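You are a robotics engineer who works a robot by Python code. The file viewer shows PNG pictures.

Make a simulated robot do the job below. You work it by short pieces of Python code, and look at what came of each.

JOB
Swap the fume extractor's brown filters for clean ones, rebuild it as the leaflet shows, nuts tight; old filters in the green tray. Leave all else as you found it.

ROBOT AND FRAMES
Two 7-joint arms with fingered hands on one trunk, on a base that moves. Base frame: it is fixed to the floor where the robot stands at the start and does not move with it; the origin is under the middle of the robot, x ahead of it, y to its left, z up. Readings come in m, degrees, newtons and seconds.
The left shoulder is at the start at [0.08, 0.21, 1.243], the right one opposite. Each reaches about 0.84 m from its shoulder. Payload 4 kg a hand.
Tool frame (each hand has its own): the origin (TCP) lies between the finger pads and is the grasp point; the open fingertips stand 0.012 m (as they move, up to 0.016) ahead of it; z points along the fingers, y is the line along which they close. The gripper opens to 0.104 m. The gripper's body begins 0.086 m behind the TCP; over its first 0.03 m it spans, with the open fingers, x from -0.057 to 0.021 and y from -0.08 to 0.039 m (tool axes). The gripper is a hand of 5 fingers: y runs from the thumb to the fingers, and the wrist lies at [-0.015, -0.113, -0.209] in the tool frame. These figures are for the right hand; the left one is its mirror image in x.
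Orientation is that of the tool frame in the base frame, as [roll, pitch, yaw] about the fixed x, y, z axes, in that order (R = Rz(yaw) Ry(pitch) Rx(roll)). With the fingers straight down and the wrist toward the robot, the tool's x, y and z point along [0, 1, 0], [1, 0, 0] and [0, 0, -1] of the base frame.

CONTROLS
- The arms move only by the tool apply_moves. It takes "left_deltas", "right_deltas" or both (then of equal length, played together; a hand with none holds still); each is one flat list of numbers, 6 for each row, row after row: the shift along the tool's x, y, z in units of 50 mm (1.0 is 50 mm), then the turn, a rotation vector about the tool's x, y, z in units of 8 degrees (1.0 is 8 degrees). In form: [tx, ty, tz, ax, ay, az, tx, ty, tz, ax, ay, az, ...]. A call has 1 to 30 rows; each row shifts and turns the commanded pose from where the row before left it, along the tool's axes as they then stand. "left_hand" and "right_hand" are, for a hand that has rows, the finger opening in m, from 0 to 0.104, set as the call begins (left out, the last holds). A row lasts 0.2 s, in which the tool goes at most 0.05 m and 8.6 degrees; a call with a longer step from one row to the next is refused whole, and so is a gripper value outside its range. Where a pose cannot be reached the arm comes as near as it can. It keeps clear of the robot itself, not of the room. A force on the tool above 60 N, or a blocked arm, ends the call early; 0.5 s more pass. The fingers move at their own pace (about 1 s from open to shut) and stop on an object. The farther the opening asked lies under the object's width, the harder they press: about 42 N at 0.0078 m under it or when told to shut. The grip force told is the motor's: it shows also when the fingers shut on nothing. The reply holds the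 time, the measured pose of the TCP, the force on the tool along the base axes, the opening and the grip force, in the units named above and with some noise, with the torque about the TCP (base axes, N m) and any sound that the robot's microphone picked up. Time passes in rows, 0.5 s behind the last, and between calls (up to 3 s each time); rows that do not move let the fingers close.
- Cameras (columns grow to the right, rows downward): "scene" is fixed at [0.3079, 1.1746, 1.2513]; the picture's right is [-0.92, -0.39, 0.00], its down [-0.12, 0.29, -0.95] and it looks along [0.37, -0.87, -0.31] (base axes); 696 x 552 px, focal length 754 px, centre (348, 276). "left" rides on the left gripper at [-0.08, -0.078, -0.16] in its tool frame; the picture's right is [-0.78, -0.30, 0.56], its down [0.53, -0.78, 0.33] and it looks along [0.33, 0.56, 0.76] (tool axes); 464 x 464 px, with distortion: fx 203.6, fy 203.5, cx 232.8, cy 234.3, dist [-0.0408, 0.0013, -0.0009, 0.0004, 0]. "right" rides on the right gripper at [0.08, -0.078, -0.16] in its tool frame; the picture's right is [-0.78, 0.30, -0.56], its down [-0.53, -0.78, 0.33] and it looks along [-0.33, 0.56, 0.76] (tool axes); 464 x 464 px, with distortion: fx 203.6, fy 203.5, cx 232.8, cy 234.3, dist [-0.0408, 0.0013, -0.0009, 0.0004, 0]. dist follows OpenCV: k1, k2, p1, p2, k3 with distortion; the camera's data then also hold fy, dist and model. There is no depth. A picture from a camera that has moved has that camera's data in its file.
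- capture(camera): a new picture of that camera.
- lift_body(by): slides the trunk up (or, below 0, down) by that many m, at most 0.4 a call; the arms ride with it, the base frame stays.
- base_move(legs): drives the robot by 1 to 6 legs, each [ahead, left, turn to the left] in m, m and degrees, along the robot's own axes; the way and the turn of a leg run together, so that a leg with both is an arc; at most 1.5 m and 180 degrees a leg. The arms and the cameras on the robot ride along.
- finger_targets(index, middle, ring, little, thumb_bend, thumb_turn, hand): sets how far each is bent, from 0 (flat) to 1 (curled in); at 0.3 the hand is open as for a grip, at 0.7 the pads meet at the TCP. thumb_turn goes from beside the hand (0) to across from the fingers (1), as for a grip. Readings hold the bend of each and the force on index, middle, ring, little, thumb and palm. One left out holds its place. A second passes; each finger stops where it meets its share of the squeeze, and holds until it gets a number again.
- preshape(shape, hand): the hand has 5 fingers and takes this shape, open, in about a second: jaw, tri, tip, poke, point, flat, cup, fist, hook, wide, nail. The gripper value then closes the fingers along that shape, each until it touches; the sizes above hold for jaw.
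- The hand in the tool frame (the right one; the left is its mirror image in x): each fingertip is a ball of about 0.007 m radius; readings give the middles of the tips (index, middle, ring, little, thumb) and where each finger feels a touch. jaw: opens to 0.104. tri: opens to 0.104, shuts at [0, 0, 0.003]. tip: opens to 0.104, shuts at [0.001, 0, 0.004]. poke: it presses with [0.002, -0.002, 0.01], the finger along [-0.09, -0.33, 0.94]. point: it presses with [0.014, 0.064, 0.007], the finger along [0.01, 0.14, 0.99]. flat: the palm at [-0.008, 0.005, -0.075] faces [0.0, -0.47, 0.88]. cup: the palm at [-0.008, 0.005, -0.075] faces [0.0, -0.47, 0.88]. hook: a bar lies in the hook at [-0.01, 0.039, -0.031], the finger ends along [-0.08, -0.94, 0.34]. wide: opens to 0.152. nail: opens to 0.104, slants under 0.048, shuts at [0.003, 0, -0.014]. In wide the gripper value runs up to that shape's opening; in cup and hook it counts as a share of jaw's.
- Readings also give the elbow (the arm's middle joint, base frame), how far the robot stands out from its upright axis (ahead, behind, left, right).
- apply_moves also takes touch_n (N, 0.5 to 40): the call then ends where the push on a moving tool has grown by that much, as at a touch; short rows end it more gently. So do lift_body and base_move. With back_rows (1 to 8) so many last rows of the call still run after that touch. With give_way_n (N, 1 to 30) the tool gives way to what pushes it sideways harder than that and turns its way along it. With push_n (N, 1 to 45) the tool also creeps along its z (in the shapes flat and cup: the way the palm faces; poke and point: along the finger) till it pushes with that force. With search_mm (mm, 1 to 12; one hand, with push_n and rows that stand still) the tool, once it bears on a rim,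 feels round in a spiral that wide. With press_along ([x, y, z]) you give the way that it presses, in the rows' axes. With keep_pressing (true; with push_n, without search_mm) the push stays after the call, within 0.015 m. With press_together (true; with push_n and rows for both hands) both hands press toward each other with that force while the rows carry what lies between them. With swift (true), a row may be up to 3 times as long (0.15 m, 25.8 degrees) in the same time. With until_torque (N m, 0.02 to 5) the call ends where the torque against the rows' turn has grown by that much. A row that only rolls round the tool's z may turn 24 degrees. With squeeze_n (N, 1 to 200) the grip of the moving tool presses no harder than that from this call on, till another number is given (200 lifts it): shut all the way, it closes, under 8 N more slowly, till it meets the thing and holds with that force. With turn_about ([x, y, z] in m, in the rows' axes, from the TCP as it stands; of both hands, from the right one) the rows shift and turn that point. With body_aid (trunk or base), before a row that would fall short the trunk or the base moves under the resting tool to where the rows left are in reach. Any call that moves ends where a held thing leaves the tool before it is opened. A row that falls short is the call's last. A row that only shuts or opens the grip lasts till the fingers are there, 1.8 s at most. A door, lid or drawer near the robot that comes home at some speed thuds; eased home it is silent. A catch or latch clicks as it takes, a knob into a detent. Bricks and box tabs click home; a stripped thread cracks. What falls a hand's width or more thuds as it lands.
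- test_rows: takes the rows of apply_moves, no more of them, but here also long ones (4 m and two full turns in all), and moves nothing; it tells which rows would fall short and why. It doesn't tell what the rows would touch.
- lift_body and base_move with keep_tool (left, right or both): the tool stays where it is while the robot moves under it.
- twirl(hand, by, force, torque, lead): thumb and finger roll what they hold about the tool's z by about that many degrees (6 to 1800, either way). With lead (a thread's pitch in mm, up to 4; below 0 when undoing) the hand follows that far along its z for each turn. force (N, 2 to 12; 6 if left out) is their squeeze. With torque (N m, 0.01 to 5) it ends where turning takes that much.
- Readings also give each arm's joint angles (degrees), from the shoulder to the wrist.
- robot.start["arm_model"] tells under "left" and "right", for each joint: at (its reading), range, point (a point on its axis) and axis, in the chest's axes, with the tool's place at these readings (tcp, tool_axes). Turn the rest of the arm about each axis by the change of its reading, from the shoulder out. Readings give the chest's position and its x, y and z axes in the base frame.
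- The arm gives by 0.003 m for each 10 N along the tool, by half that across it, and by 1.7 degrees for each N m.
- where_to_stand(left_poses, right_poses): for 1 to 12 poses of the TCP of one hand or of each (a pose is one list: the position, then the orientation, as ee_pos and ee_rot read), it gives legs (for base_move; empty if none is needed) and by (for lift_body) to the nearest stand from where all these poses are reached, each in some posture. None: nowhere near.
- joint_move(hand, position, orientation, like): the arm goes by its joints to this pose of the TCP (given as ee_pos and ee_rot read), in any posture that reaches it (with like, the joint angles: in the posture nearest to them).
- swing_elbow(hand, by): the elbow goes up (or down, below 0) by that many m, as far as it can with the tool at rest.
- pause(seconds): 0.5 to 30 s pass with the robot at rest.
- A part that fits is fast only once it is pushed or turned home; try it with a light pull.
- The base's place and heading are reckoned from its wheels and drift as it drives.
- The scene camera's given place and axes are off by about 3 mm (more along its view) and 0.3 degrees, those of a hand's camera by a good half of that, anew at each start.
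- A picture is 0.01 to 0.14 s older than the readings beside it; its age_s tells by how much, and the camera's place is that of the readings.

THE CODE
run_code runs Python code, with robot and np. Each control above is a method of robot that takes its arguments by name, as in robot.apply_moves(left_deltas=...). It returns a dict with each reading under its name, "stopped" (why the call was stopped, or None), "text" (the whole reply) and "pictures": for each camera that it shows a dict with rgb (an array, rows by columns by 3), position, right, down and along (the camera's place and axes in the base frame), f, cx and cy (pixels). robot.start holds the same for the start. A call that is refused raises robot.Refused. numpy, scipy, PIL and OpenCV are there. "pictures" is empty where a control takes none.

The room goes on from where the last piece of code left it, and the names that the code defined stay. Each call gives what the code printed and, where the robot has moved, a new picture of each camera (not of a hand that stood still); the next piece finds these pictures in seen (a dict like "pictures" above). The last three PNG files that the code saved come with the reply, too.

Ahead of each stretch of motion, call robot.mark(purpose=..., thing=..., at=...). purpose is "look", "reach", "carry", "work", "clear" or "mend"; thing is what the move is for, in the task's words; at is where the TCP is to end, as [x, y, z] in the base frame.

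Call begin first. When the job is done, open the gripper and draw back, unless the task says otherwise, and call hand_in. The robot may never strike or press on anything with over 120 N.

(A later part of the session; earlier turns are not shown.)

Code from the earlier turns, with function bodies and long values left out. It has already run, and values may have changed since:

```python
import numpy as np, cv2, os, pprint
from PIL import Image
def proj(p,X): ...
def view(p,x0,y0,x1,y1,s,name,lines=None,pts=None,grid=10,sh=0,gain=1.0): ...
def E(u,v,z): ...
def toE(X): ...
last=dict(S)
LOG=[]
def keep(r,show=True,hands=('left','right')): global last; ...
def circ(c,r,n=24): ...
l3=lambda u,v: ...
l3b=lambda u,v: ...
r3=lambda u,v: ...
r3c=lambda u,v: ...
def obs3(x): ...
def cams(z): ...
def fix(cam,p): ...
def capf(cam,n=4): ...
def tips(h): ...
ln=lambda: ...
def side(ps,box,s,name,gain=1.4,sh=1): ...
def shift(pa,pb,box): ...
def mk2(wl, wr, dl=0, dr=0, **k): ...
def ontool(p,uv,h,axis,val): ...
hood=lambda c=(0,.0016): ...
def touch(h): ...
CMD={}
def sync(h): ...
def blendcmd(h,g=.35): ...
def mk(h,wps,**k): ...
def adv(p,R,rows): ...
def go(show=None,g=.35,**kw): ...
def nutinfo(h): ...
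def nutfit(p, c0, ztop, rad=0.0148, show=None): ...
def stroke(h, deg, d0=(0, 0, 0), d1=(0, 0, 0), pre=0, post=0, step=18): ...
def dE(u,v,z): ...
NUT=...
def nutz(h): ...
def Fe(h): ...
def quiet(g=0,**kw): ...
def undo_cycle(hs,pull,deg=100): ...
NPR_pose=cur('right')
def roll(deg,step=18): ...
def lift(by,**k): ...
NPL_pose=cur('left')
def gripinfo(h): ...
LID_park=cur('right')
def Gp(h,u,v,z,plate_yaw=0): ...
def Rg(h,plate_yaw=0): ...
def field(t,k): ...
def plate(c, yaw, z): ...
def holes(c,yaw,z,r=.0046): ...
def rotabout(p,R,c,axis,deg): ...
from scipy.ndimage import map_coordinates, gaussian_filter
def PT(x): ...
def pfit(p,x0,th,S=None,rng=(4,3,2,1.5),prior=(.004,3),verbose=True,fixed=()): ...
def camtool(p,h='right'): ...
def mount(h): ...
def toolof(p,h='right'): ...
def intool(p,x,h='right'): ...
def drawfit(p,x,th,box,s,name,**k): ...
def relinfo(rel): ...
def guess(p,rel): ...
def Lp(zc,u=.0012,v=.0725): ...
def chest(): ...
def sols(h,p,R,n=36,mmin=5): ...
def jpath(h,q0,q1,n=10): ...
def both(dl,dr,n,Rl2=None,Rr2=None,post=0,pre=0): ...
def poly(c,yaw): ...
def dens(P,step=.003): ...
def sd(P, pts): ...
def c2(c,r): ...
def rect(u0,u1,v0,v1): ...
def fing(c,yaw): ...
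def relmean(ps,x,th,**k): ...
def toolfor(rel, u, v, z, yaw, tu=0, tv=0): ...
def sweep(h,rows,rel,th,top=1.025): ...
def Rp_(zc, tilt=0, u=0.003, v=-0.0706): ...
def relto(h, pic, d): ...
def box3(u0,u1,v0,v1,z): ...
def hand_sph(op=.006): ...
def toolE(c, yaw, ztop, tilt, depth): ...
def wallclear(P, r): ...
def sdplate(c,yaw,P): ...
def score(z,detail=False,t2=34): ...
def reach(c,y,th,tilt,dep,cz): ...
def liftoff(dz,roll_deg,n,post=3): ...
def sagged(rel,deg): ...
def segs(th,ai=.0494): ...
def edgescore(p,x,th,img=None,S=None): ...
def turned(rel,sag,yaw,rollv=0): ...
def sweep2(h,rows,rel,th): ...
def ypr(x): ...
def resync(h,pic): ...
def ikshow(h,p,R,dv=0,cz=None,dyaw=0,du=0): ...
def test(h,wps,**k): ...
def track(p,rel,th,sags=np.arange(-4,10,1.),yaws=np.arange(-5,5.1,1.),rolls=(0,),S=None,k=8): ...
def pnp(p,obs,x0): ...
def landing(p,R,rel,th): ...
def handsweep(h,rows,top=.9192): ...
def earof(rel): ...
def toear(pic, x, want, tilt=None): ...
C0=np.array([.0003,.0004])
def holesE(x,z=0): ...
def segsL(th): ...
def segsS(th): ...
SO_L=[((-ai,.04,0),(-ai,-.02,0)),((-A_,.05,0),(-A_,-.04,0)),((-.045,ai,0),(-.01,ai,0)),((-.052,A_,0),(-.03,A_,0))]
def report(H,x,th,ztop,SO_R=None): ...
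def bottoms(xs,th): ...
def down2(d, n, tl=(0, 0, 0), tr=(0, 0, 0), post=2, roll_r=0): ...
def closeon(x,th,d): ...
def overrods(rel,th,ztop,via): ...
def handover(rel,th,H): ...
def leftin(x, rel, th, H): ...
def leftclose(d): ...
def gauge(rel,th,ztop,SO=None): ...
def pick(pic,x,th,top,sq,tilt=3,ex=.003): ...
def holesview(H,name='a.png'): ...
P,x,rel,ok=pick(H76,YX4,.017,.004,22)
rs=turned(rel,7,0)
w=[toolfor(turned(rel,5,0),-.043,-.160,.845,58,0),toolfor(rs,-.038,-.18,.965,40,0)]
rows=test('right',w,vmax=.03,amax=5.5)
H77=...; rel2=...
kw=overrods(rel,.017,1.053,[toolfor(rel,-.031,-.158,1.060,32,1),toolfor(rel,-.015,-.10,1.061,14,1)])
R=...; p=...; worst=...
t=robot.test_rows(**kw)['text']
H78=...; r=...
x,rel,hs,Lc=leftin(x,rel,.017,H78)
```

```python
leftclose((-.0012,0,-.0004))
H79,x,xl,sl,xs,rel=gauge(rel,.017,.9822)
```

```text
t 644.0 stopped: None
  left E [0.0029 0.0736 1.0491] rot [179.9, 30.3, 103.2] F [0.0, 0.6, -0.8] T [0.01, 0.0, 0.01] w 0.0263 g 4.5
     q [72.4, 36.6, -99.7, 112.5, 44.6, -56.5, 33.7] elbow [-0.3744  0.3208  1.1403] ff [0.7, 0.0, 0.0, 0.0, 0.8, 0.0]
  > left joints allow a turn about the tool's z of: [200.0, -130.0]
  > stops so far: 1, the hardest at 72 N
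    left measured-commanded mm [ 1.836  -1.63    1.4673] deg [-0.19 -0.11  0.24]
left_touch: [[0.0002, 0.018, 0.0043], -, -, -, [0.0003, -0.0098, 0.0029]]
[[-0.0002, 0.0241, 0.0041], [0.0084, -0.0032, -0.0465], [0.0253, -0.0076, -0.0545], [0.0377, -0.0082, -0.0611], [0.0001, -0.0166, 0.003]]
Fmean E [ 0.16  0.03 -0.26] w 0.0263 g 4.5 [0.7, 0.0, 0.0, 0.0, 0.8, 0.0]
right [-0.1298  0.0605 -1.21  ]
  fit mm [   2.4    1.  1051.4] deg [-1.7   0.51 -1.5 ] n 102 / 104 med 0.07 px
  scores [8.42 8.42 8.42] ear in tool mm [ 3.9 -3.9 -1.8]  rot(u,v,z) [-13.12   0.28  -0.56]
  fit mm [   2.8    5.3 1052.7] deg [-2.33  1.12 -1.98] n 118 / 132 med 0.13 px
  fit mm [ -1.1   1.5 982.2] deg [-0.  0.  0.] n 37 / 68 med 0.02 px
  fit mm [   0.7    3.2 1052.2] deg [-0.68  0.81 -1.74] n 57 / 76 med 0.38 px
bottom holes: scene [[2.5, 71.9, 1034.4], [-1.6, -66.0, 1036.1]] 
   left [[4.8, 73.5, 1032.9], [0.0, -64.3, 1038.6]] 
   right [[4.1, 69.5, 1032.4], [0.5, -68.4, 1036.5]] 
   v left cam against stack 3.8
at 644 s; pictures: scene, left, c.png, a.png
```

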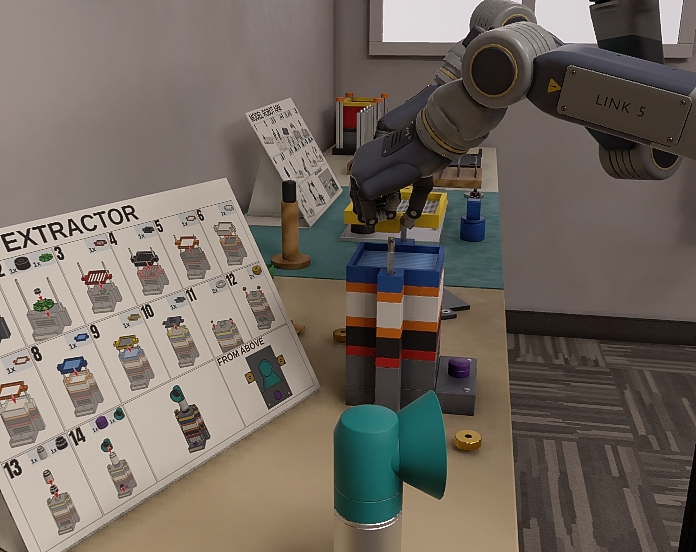

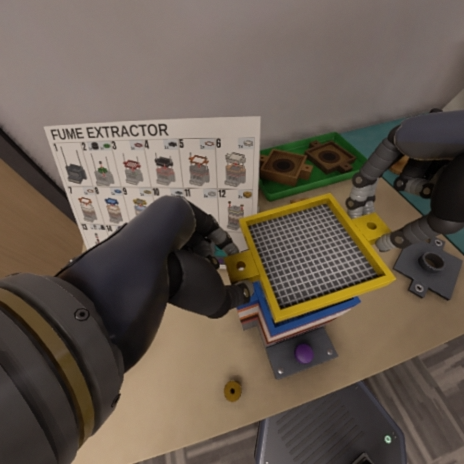

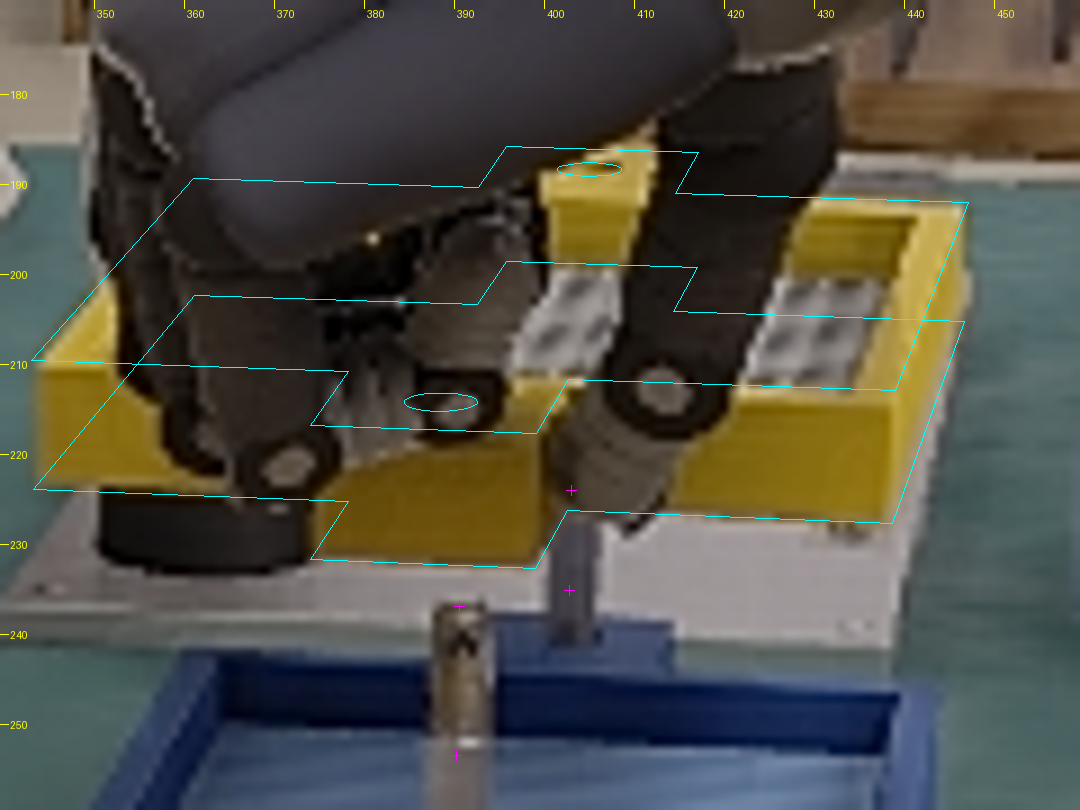

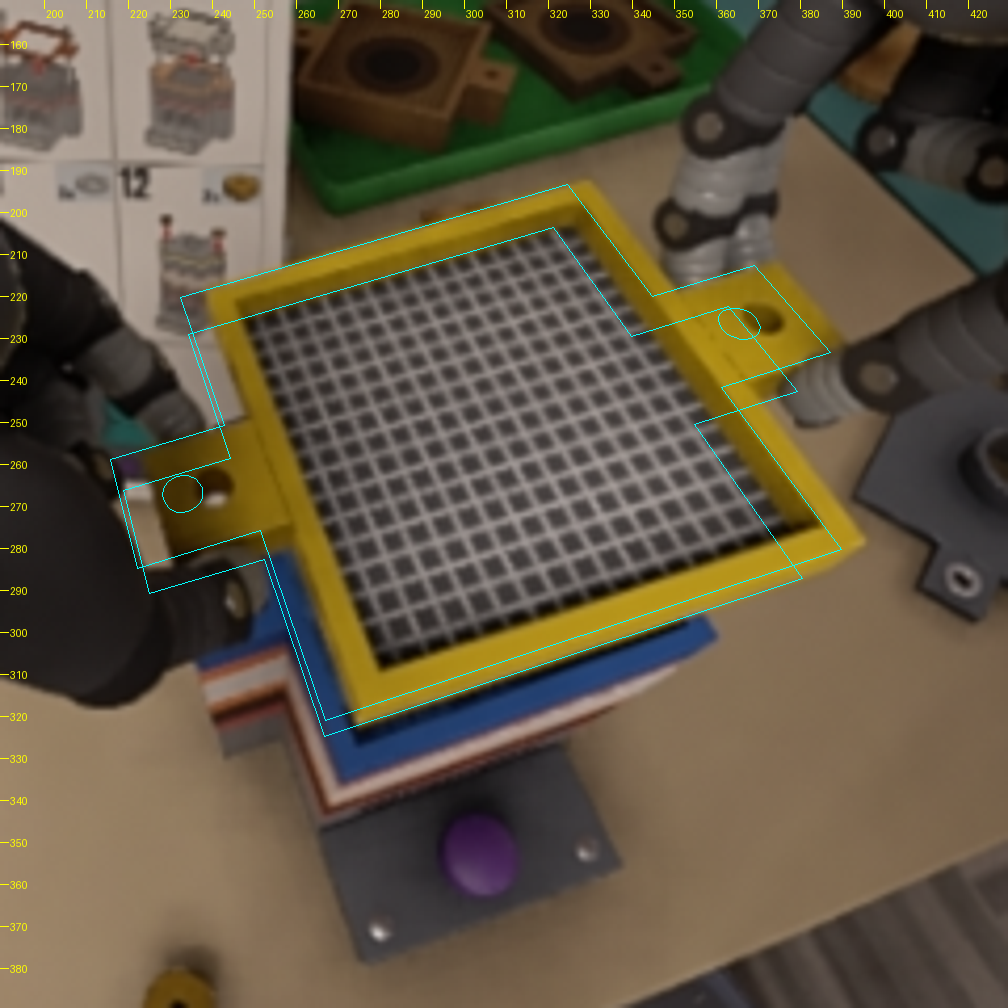

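```python
keep(robot.pause(seconds=0.6),show=False)
gripinfo('left');gripinfo('right')
def gauge2(rel,th,ztop,v0=-.001):
    H={c:capf(c,6) for c in ['left','right','scene']}
    x,rel=track(H['right'],rel,th,sags=np.arange(-2,3,1.),yaws=np.arange(-3,3.1,1),k=3)
    img=np.dstack([gaussian_filter(H['left']['rgb'][...,c].astype(float),.9) for c in range(3)])
    C=[pfit(H['left'],x+[du,dv,0,0,0,0],th,S=segsL(th),rng=(2,1.5,1),verbose=False) for du in (-.0015,.0015) for dv in (-.004,-.002,0)]
    xl=max(C,key=lambda c:edgescore(H['left'],c,th,img,segsL(th)));print('  left fit',(xl[:3]*1e3).round(1),xl[3:].round(2))
    img=np.dstack([gaussian_filter(H['scene']['rgb'][...,c].astype(float),.9) for c in range(3)])
    m=(x+xl)/2
    C=[pfit(H['scene'],m+[du,0,dz,0,0,0],th,S=segsS(th),fixed=(1,4,5),rng=(1.5,1),prior=(.004,.3),verbose=False) for du in (-.0025,-.001,.0005) for dz in (-.0015,0)]
    xs=max(C,key=lambda c:edgescore(H['scene'],c,th,img,segsS(th)))
    print('bottom holes: scene',bottoms(xs,th),'\n   left',bottoms(xl,th),'\n   right',bottoms(x,th))
    y0=int(proj(H['scene'],E(0,0,x[2]))[0][1])-30
    drawfit(H['scene'],xs,th,(340,y0,460,y0+90),9,'c.png',gain=1.2,pts=[E(.0003,.0694,1.0245),E(.0003,.0694,1.005),E(.0003,-.0686,.99),E(.0003,-.0686,1.005)])
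    drawfit(H['left'],xl,th,(190,150,430,390),4.2,'a.png')
    return H,x,xl,xs,rel
H80,x,xl,xs,rel=gauge2(rel,.017,.9822)
```

```text
left_touch: [[0.0003, 0.0168, 0.0041], -, -, -, [0.0003, -0.0111, 0.0031]]
[[-0.0002, 0.0222, 0.0039], [0.0081, -0.0025, -0.0524], [0.0251, -0.0074, -0.0599], [0.0363, -0.0067, -0.0651], [0.0001, -0.0157, 0.0024]]
Fmean E [ 0.06 -0.28  0.46] w 0.0263 g 9.5 [7.8, 0.0, 0.0, 0.0, 7.9, 0.1]
right_touch: [[0.0087, 0.0112, 0.0038], [-0.0101, 0.011, 0.0029], -, -, [0.0, -0.017, 0.0032]]
[[0.0083, 0.015, 0.004], [-0.0103, 0.0159, 0.0034], [-0.0257, -0.0052, -0.0659], [-0.0376, -0.0049, -0.0704], [-0.0001, -0.022, 0.0025]]
Fmean E [-0.25  0.17 -1.1 ] w 0.0184 g 21.9 [13.1, 8.3, 0.0, 0.1, 21.4, 0.0]
  fit mm [   2.1    1.2 1051.8] deg [-1.51  0.84 -1.33] n 102 / 104 med 0.08 px
  scores [8.51 8.51 8.51] ear in tool mm [ 4.  -3.9 -2. ]  rot(u,v,z) [-12.95   0.61  -0.47]
  left fit [   2.4   -1.9 1052.7] [-0.9   0.93 -1.48]
bottom holes: scene [[1.9, 68.5, 1034.1], [-1.5, -69.5, 1035.5]] 
   left [[3.9, 66.8, 1034.6], [0.3, -71.2, 1036.8]] 
   right [[3.4, 69.8, 1033.0], [0.3, -68.2, 1036.6]]
at 645 s; pictures: scene, c.png, a.png
```

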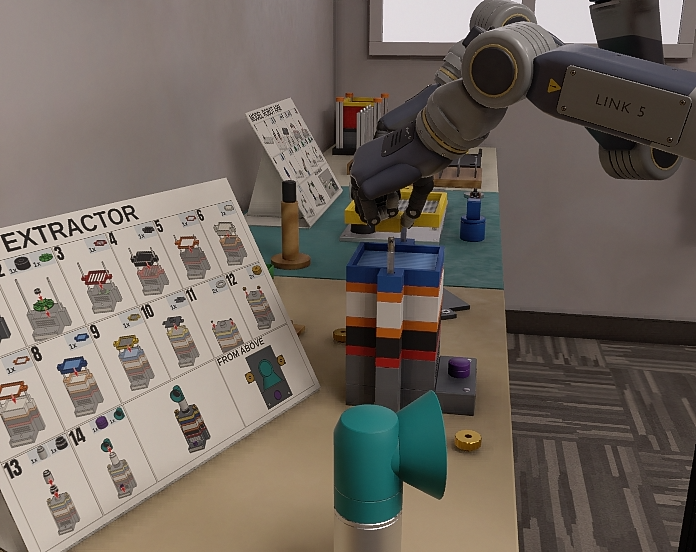

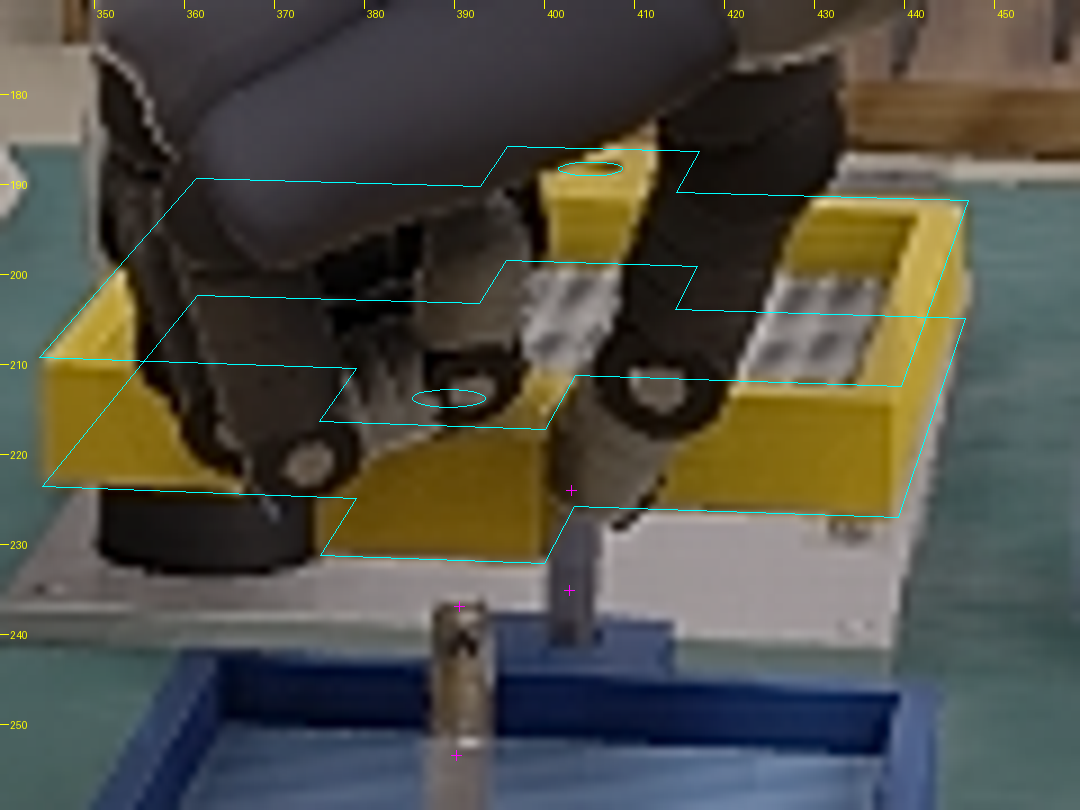

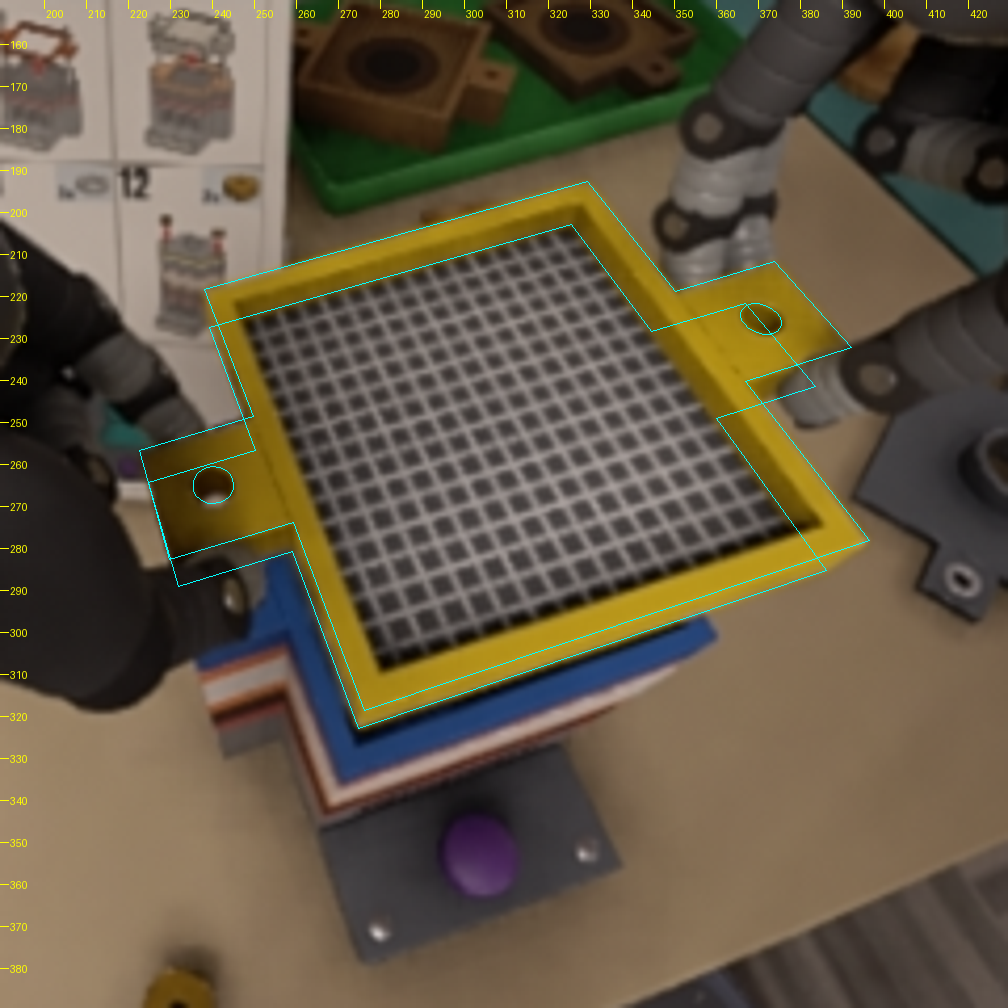

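```python
def stackfit(pic,ztop,S):
    img=np.dstack([gaussian_filter(pic['rgb'][...,c].astype(float),.9) for c in range(3)])
    C=[pfit(pic,(du,dv,ztop,0,0,0),.01,S=S,fixed=(2,3,4,5),rng=(1.5,1),verbose=False) for du in (-.001,.001,.003) for dv in (-.003,-.001,.001)]
    sc=[edgescore(pic,c,.01,img,S) for c in C];print(np.round(sc,1));return C[int(np.argmax(sc))]
print(np.round(SO_L,4).tolist())
sl=stackfit(H80['left'],.9822,SO_L);print(sl[:2]*1e3,(xl-sl)[:2]*1e3)
c,R=PT(sl)
view(H80['left'],225,255,365,345,8,'a.png',lines=[c+np.array(s)@R.T for s in SO_L]+[c+circ((0,.069,1.0245-.9822),.004)@R.T],gain=1.4)
```

```text
[[[-0.0494, 0.04, 0.0], [-0.0494, -0.02, 0.0]], [[-0.055, 0.05, 0.0], [-0.055, -0.04, 0.0]], [[-0.045, 0.0494, 0.0], [-0.01, 0.0494, 0.0]], [[-0.052, 0.055, 0.0], [-0.03, 0.055, 0.0]]]
[7.1 7.2 6.9 6.6 6.5 6.3 6.3 6.3 6. ]
[-1.0088 -1.1385] [ 3.3974 -0.7923]
at 645 s; pictures: a.png
```

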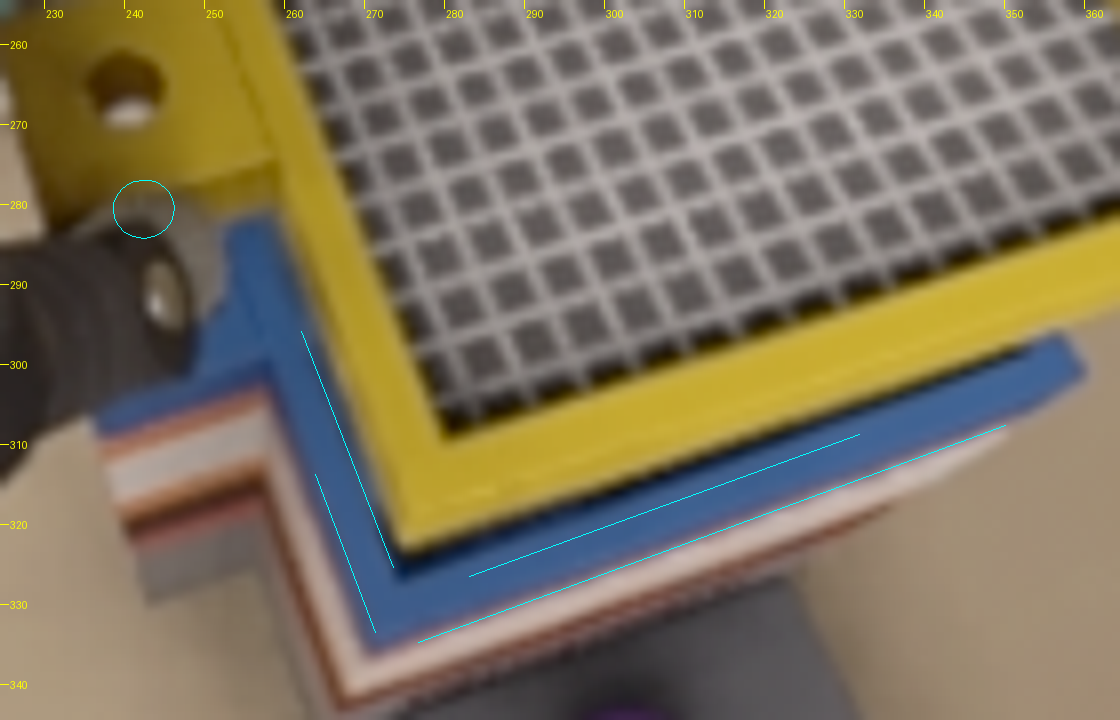

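```python
resync('left',H80['left']);resync('right',H80['right'])
robot.mark(purpose='carry',thing='yellow frame',at=[float(a) for a in CMD['right'][0]+[0,0,-.054]])
r=go(**down2(.007,2,(-.0020,.0007,.0018),(.0015,.0007,0),post=1),g=0)
H81,x,xl,xs,rel=gauge2(rel,.017,.9822)
SO_B=[[[-0.0494, 0.04, 0.0], [-0.0494, -0.045, 0.0]], [[-0.045, 0.0494, 0.0], [-0.01, 0.0494, 0.0]], [[-0.052, 0.055, 0.0], [-0.03, 0.055, 0.0]],[[-0.054,-.055,0],[-.047,-.055,0]]]
sl=stackfit(H81['left'],.9822,SO_B);print(sl[:2]*1e3,(xl-sl)[:2]*1e3)
```

```text
t 645.4 stopped: None
  left E [-0.0012  0.0759  1.0442] rot [179.9, 30.3, 103.3] F [0.5, -0.6, 0.3] T [0.01, 0.01, 0.06] w 0.0254 g 9.0
     q [74.0, 36.3, -101.3, 112.3, 44.5, -55.6, 33.0] elbow [-0.377   0.3199  1.1423] ff [7.8, 0.0, 0.0, 0.1, 7.8, 0.0]
  right E [ 0.0059 -0.0714  1.0427] rot [-180.0, -11.6, 101.8] F [-0.4, 0.3, 0.1] T [-0.08, -0.02, -0.01] w 0.0177 g 22.0
     q [34.3, -10.9, -57.4, 124.0, -21.8, -80.7, 35.1] elbow [-0.3291 -0.2597  1.0872] ff [12.5, 8.1, 0.0, 0.0, 20.5, 0.0]
  > left joints allow a turn about the tool's z of: [200.0, -130.0]
  > right joints allow a turn about the tool's z of: [30.0, -260.0]
  > stops so far: 1, the hardest at 72 N
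    left measured-commanded mm [-1.3169  2.157   1.0027] deg [0.09 0.03 0.14]
    right measured-commanded mm [ 0.0716 -0.7813 -0.9839] deg [ 0.16 -0.08 -0.16]
  fit mm [   1.1    0.8 1044.2] deg [-0.42  0.71  0.47] n 103 / 104 med 0.08 px
  scores [8.51 8.51 6.67] ear in tool mm [ 3.9 -3.9 -2.1]  rot(u,v,z) [-11.9    0.83   1.4 ]
  left fit [   2.2   -0.3 1044.3] [0.16 0.81 0.42]
bottom holes: scene [[-0.5, 69.4, 1028.9], [0.6, -68.5, 1027.4]] 
   left [[1.4, 68.8, 1027.5], [2.4, -69.2, 1027.1]] 
   right [[0.3, 69.7, 1026.7], [1.4, -68.3, 1027.7]]
[5.3 5.3 5.2 8.5 8.5 8.4 8.5 8.5 8.4]
[ 2.5961 -2.0529] [-0.4142  1.7861]
at 645 s; pictures: scene, right, left, c.png, a.png
```

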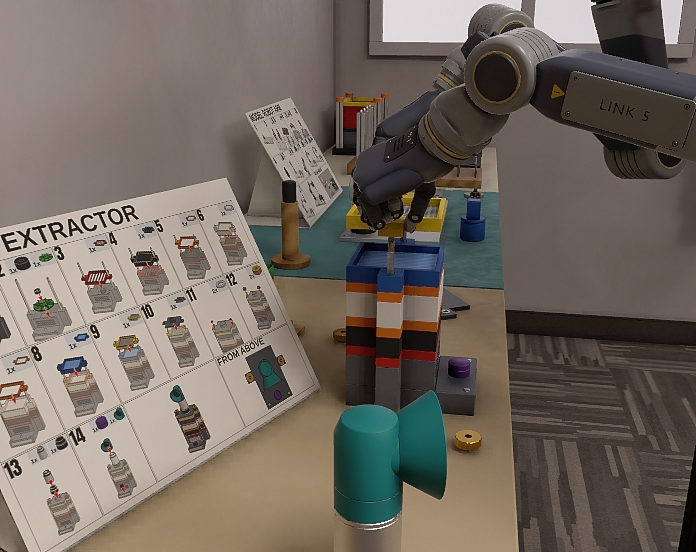

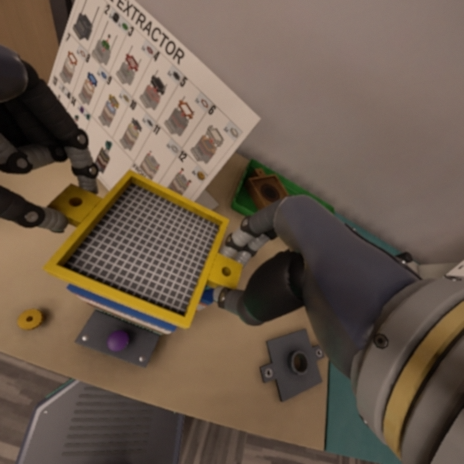

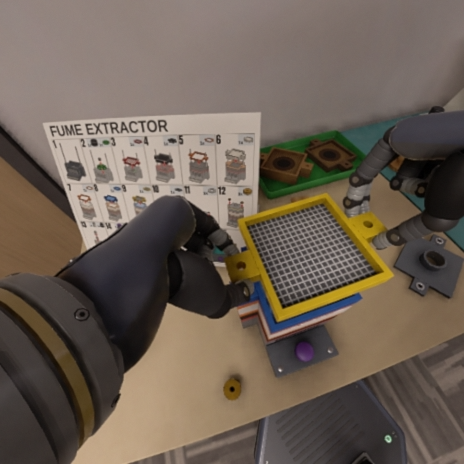

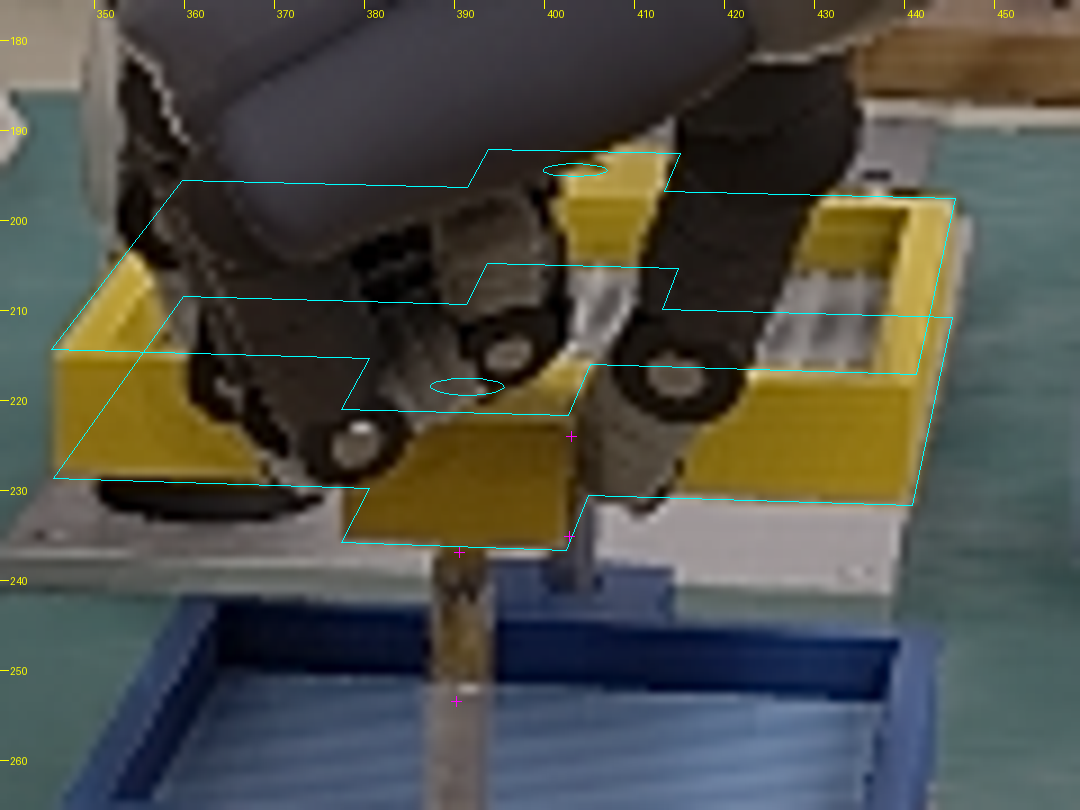

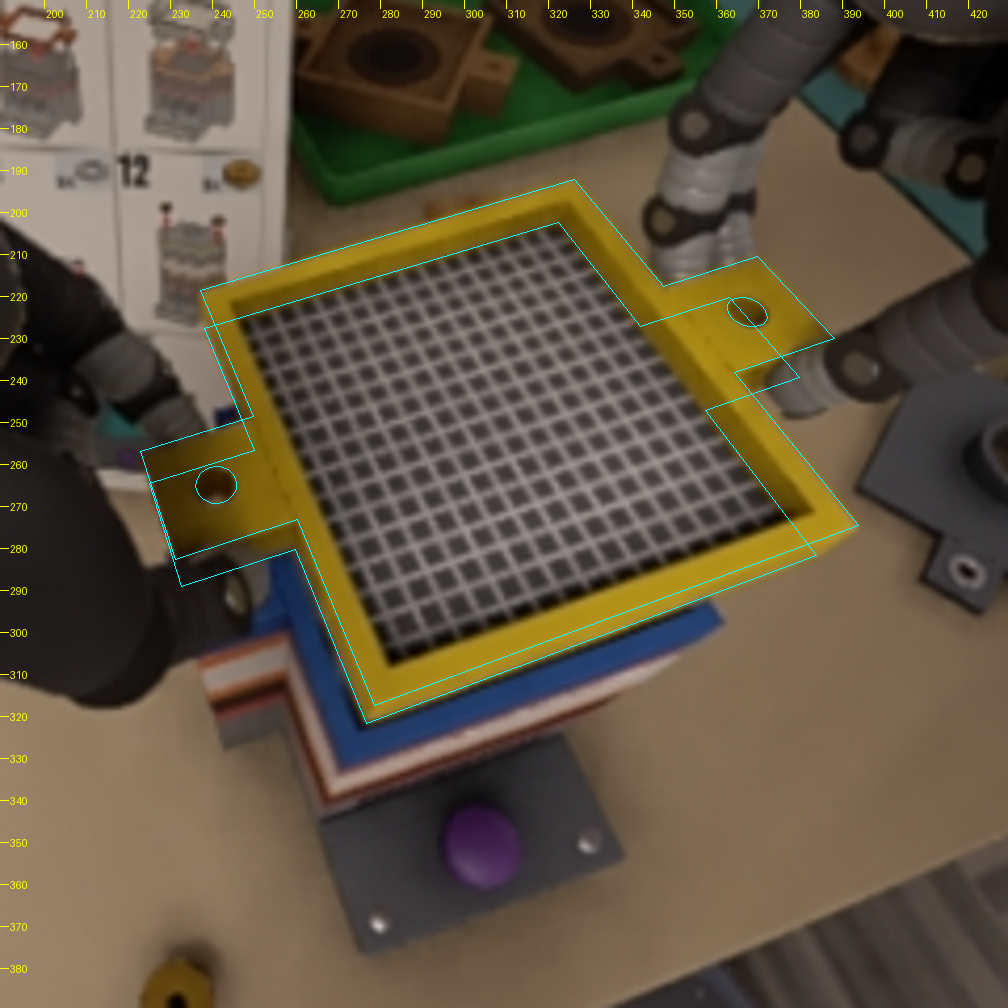

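```python
resync('left',H81['left']);resync('right',H81['right'])
r=go(**down2(.002,1,(.0007,-.0001,0),(-.0001,-.0001,0),post=0),g=0)
if not r['stopped']: lift(-.047,touch_n=4)
```

```text
t 646.1 stopped: None
  left E [0.0002 0.0745 1.0406] rot [179.9, 30.3, 103.3] F [-0.3, 1.5, 0.0] T [0.0, -0.01, 0.04] w 0.0254 g 8.4
     q [74.1, 36.1, -101.6, 112.0, 44.2, -55.2, 32.8] elbow [-0.377   0.3199  1.1423] ff [7.9, 0.0, 0.0, 0.1, 7.8, 0.0]
  right E [ 0.0053 -0.0713  1.0409] rot [-180.0, -11.5, 101.8] F [0.0, -1.2, -1.2] T [-0.08, 0.0, -0.01] w 0.0177 g 21.8
     q [34.2, -11.3, -57.1, 123.6, -22.0, -80.0, 35.0] elbow [-0.3313 -0.2602  1.0884] ff [12.3, 8.0, 0.1, 0.0, 20.5, 0.0]
  > left joints allow a turn about the tool's z of: [190.0, -130.0]
  > right joints allow a turn about the tool's z of: [30.0, -260.0]
  > stops so far: 1, the hardest at 72 N
    left measured-commanded mm [ 0.4424 -0.8592  0.3573] deg [0.07 0.01 0.01]
    right measured-commanded mm [-0.2011  0.4412  0.7022] deg [-0.02 -0.02 -0.07]
t 648.2 stopped: the force on the tool changed by as much as was asked; the commanded pose is now the measured one
  left E [0.0013 0.0743 1.0221] rot [179.9, 30.3, 103.2] F [0.1, -0.3, 0.2] T [-0.02, 0.02, -0.01] w 0.0254 g 8.9
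     q [73.7, 36.1, -101.1, 112.0, 44.4, -55.5, 32.9] elbow [-0.3774  0.319   1.1223] ff [8.0, 0.0, 0.1, 0.1, 7.8, 0.1]
  right E [ 0.006  -0.0714  1.0219] rot [-180.0, -11.6, 101.9] F [-0.3, 0.2, 0.1] T [-0.04, 0.03, 0.02] w 0.0174 g 22.0
     q [33.3, -10.9, -56.4, 123.9, -21.6, -80.4, 35.1] elbow [-0.329  -0.2613  1.0708] ff [12.6, 8.0, 0.0, 0.1, 20.3, 0.1]
  > stops so far: 1, the hardest at 72 N
  > stopped: the force on the tool changed by as much as was asked; the commanded pose is now the measured one
chest 1.3809 -> 1.3613
at 648 s; pictures: scene, right, left
```

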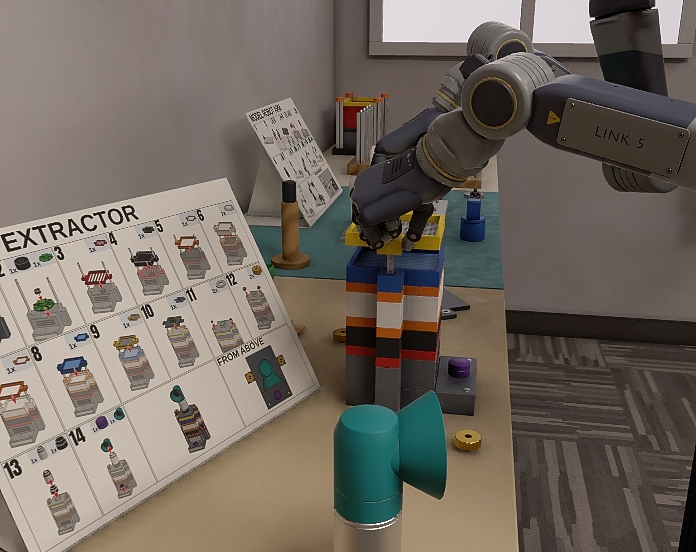

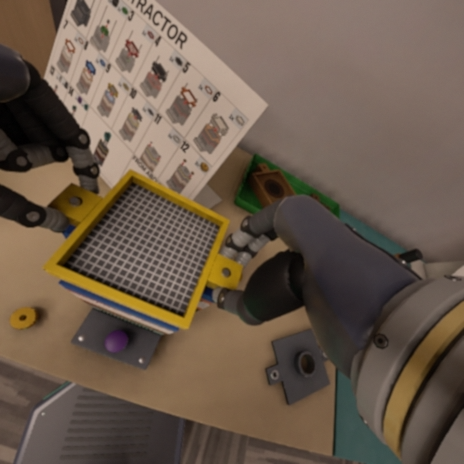

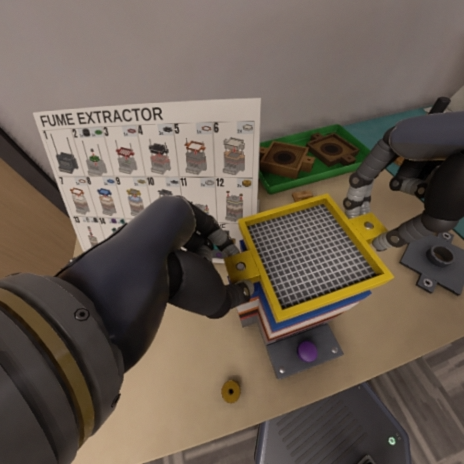

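```python
keep(robot.pause(seconds=0.8),show=False)
for h in ('left','right'): print(h,Fe(h).round(2),last[h+'_ft_torque'])
H82,x,xl,xs,rel=gauge2(rel,.017,.9822)
H82={c:capf(c,12) for c in ['left','right']}
def holesview2(H,xl,x,name='a.png',S=20):
    I=[]
    for cam,xx in (('left',xl),('right',x)):
        row=[]
        for s in (1,-1):
            c,R=PT(xx);hc=c+R@np.array([0,s*.069,0]);u,v=proj(H[cam],hc)[0]
            rc=hc.copy();rc[2]=1.0245+(xx[2]-np.mean([xl[2],x[2]]))
            L=[circ(rc,.004),np.array([hc+dE(.006,0,0),hc+dE(.009,0,0)]),np.array([hc+dE(0,.006,0),hc+dE(0,.0075,0)])]
            view(H[cam],int(u)-12,int(v)-12,int(u)+13,int(v)+13,S,'_a.png',gain=1.7,lines=L);row.append(np.array(Image.open('_a.png')))
        I.append(np.hstack(row))
    os.remove('_a.png');Image.fromarray(np.vstack(I)).save(name)
xl=pfit(H82['left'],xl,.017,S=segsL(.017),rng=(1.5,1));x=pfit(H82['right'],x,.017,rng=(1.5,1))
holesview2(H82,xl,x)
```

```text
left [-0.31  0.05  0.37] [0.01, 0.0, 0.01]
right [0.1  0.38 0.28] [-0.03, -0.01, 0.05]
  fit mm [   0.4    0.2 1024.9] deg [-0.27  0.39 -0.12] n 103 / 104 med 0.08 px
  scores [8.66 8.66 7.77] ear in tool mm [ 3.9 -4.7 -2.1]  rot(u,v,z) [-11.81   0.38   0.85]
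  left fit [   2.2   -0.7 1024. ] [ 0.41  0.46 -0.09]
bottom holes: scene [[1.0, 69.0, 1007.8], [0.7, -69.0, 1005.2]] 
   left [[2.2, 68.4, 1007.5], [2.0, -69.6, 1006.5]] 
   right [[0.4, 69.1, 1007.6], [0.1, -68.9, 1008.3]]
  fit mm [   2.3   -0.7 1024. ] deg [ 0.39  0.44 -0.1 ] n 132 / 132 med 0.13 px
  fit mm [   0.4    0.2 1024.9] deg [-0.24  0.38 -0.08] n 103 / 104 med 0.12 px
at 649 s; pictures: scene, c.png, a.png
```

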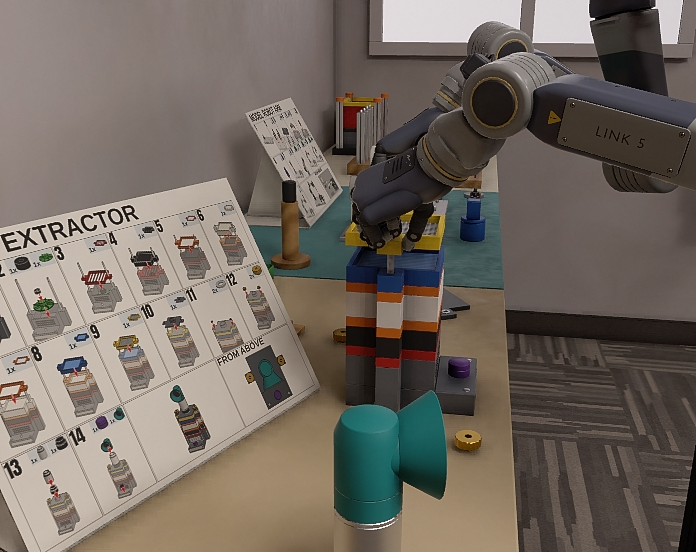

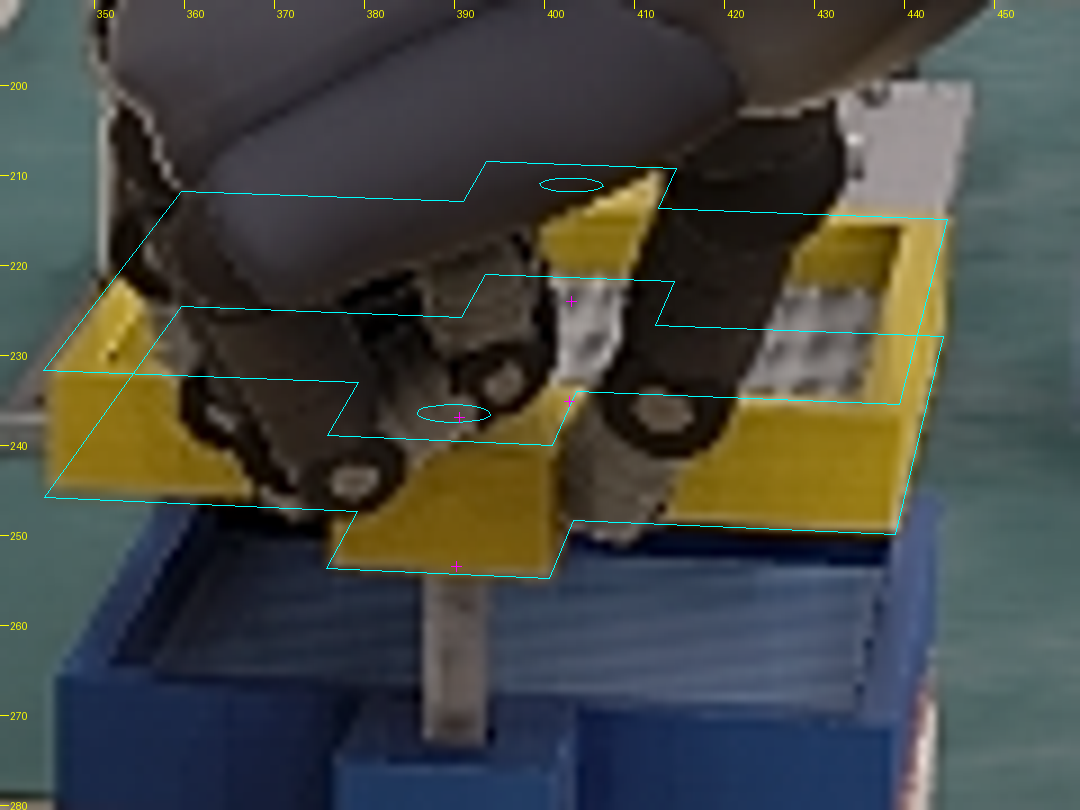

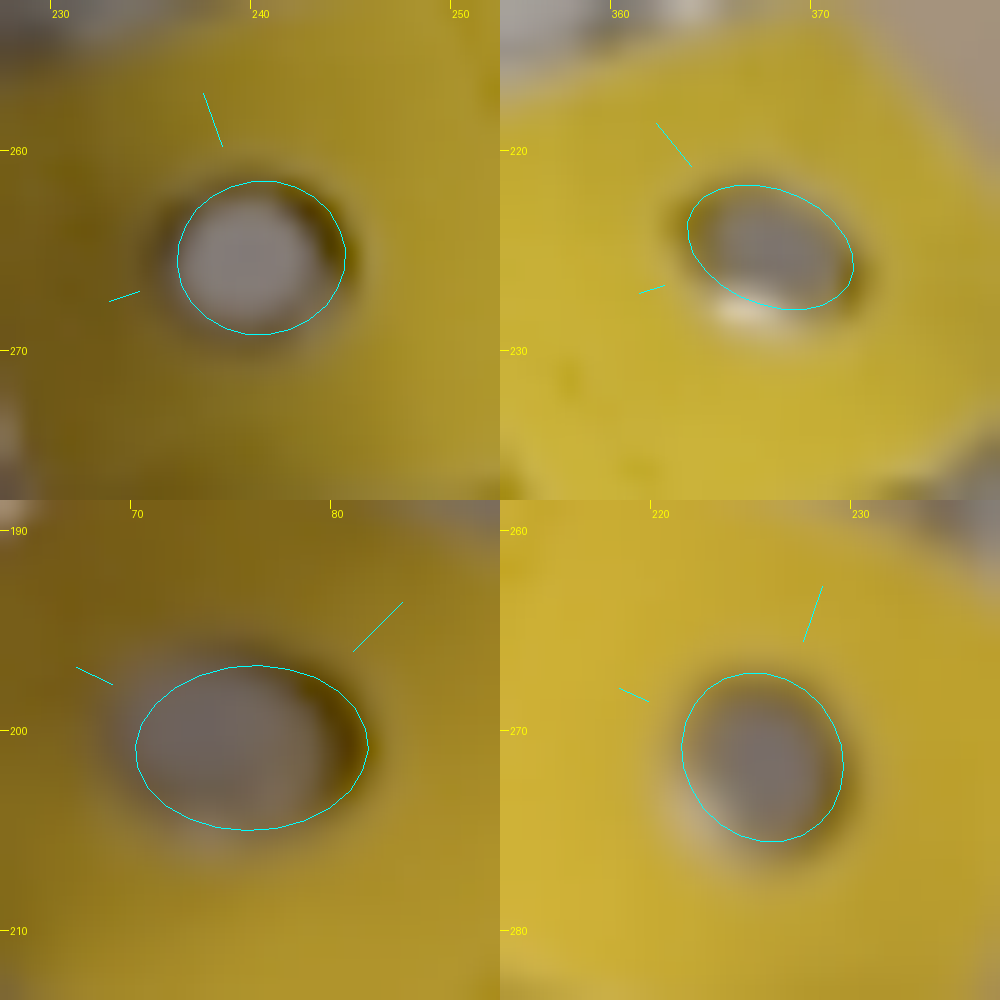

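```python
resync('left',H82['left']);resync('right',H82['right'])
r=go(**down2(-.0006,1,(-.0006,.0004,0),(-.0003,.0004,0),post=0),g=0)
if not r['stopped']: lift(-.029,touch_n=4)
```

```text
t 649.5 stopped: None
  left E [0.0012 0.0745 1.0225] rot [-179.9, 30.3, 103.4] F [0.6, -0.3, -0.1] T [0.01, -0.01, 0.01] w 0.0254 g 9.6
     q [73.7, 36.2, -101.0, 112.1, 44.4, -55.7, 33.0] elbow [-0.3784  0.3185  1.1218] ff [8.4, 0.0, 0.0, 0.0, 8.2, 0.0]
  right E [ 0.0057 -0.0708  1.0222] rot [-180.0, -11.6, 101.9] F [-1.3, 0.1, -1.5] T [-0.03, 0.03, 0.03] w 0.0174 g 22.2
     q [33.3, -10.7, -56.6, 123.9, -21.7, -80.7, 35.4] elbow [-0.3299 -0.2631  1.0655] ff [12.6, 7.8, 0.0, 0.0, 20.4, 0.1]
  > left joints allow a turn about the tool's z of: [200.0, -130.0]
  > right joints allow a turn about the tool's z of: [30.0, -260.0]
  > stops so far: 1, the hardest at 72 N
    left measured-commanded mm [1.2146 0.0272 0.5958] deg [0.04 0.17 0.01]
    right measured-commanded mm [ 0.8072  0.739  -0.6301] deg [ 0.05 -0.02 -0.03]
t 652.0 stopped: the force on the tool changed by as much as was asked; the commanded pose is now the measured one
  left E [-0.0006  0.0741  0.997 ] rot [179.9, 30.3, 103.3] F [1.5, 0.3, 1.6] T [0.0, -0.05, 0.0] w 0.0272 g 8.8
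     q [73.5, 36.2, -100.7, 112.4, 44.4, -55.9, 33.2] elbow [-0.3754  0.3194  1.0955] ff [8.3, 0.1, 0.1, 0.0, 8.1, 0.0]
  right E [ 0.006  -0.0707  0.9973] rot [-180.0, -11.6, 101.9] F [-0.1, -0.1, -0.4] T [-0.03, -0.01, 0.0] w 0.0174 g 21.4
     q [33.7, -10.2, -57.2, 124.3, -21.5, -81.5, 35.5] elbow [-0.3272 -0.2613  1.0396] ff [12.7, 7.6, 0.1, 0.0, 20.2, 0.1]
  > stops so far: 1, the hardest at 72 N
  > stopped: the force on the tool changed by as much as was asked; the commanded pose is now the measured one
chest 1.3612 -> 1.3321
at 652 s; pictures: scene, right, left
```

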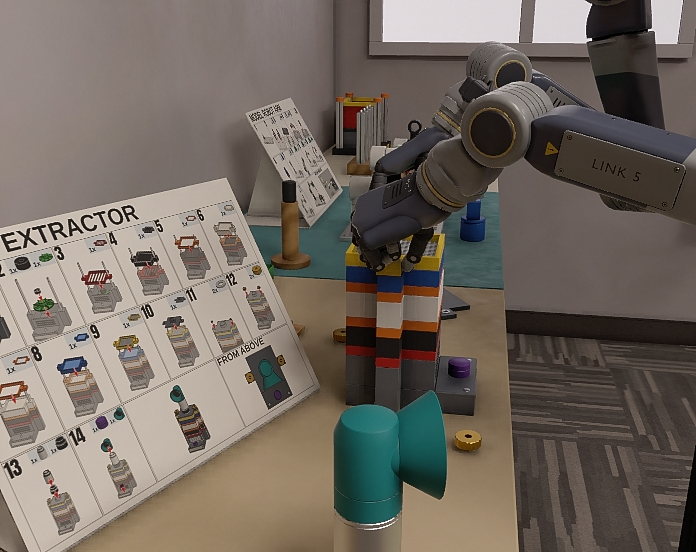

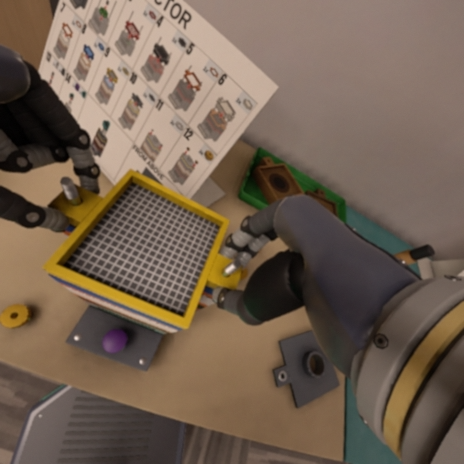

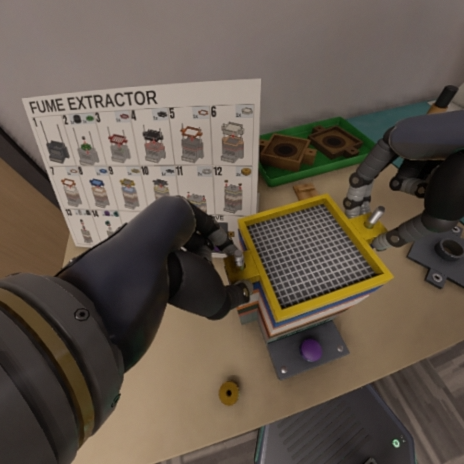

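```python
H83={c:capf(c,8) for c in ['left','right','scene']}
x,rel=track(H83['right'],rel,.017,sags=np.arange(-2,3,1.),yaws=np.arange(-3,3.1,1),k=3)
view(H83['scene'],330,215,470,335,7,'c.png',gain=1.2)
print(toE(LID_park[0]),toE(NPL_pose[0]),toE(NPR_pose[0]),NUT)
view(H83['right'],265,325,345,415,11,'a.png',gain=1.5)
for i,t in enumerate(LOG):
    if t and 'wide' in t[:3000] and i<len(LOG): 
        print(i,[l for l in t.split('\n') if 'wide' in l][:1],t.split('\n')[0])
```

```text
fit mm [  0.8   1.1 999.5] deg [-0.12  0.15 -0.13] n 100 / 104 med 0.09 px
  scores [8.25 8.26 8.25] ear in tool mm [ 3.7 -4.7 -1.8]  rot(u,v,z) [-11.62   0.19   0.88]
[-0.0197 -0.3368  0.8207] [-0.0962  0.1293  0.8123] [ 0.0994 -0.1468  0.8128] {'left': {'c': array([0.0011, 0.0711]), 'z': 1.021, 'deg': 1580}, 'right': {'c': array([ 0.0019, -0.0678]), 'z': 1.0211, 'deg': 1611}}
54 ['right_shape: wide'] time_s: 352.7
55 ['right_shape: wide'] time_s: 356.7
56 ['right_shape: wide'] time_s: 358.4
57 ['right_shape: wide'] time_s: 360.2
58 ['right_shape: wide'] time_s: 363.4
59 ['right_shape: wide'] time_s: 365.1
60 ['right_shape: wide'] time_s: 367.6
61 ['right_shape: wide'] time_s: 370.3
62 ['right_shape: wide'] time_s: 372.3
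63 ['right_shape: wide'] time_s: 374.4
64 ['right_shape: wide'] time_s: 376.9
65 ['right_shape: wide'] time_s: 382.4
66 ['right_shape: wide'] time_s: 384.1
67 ['right_shape: wide'] time_s: 389.8
68 ['right_shape: wide'] time_s: 391.4
69 ['right_shape: wide'] time_s: 393.0
70 ['right_shape: wide'] time_s: 395.1
71 ['right_shape: wide'] time_s: 397.5
72 ['right_shape: wide'] time_s: 399.4
73 ['right_shape: wide'] time_s: 402.2
74 ['right_shape: wide'] time_s: 403.2
75 ['right_shape: wide'] time_s: 405.3
76 ['right_shape: wide'] time_s: 406.4
77 ['right_shape: wide'] time_s: 409.5
80 ['right_shape: wide'] time_s: 414.3
81 ['right_shape: wide'] time_s: 415.5
94 ['right_shape: wide'] time_s: 433.9
at 652 s; pictures: c.png, a.png
```

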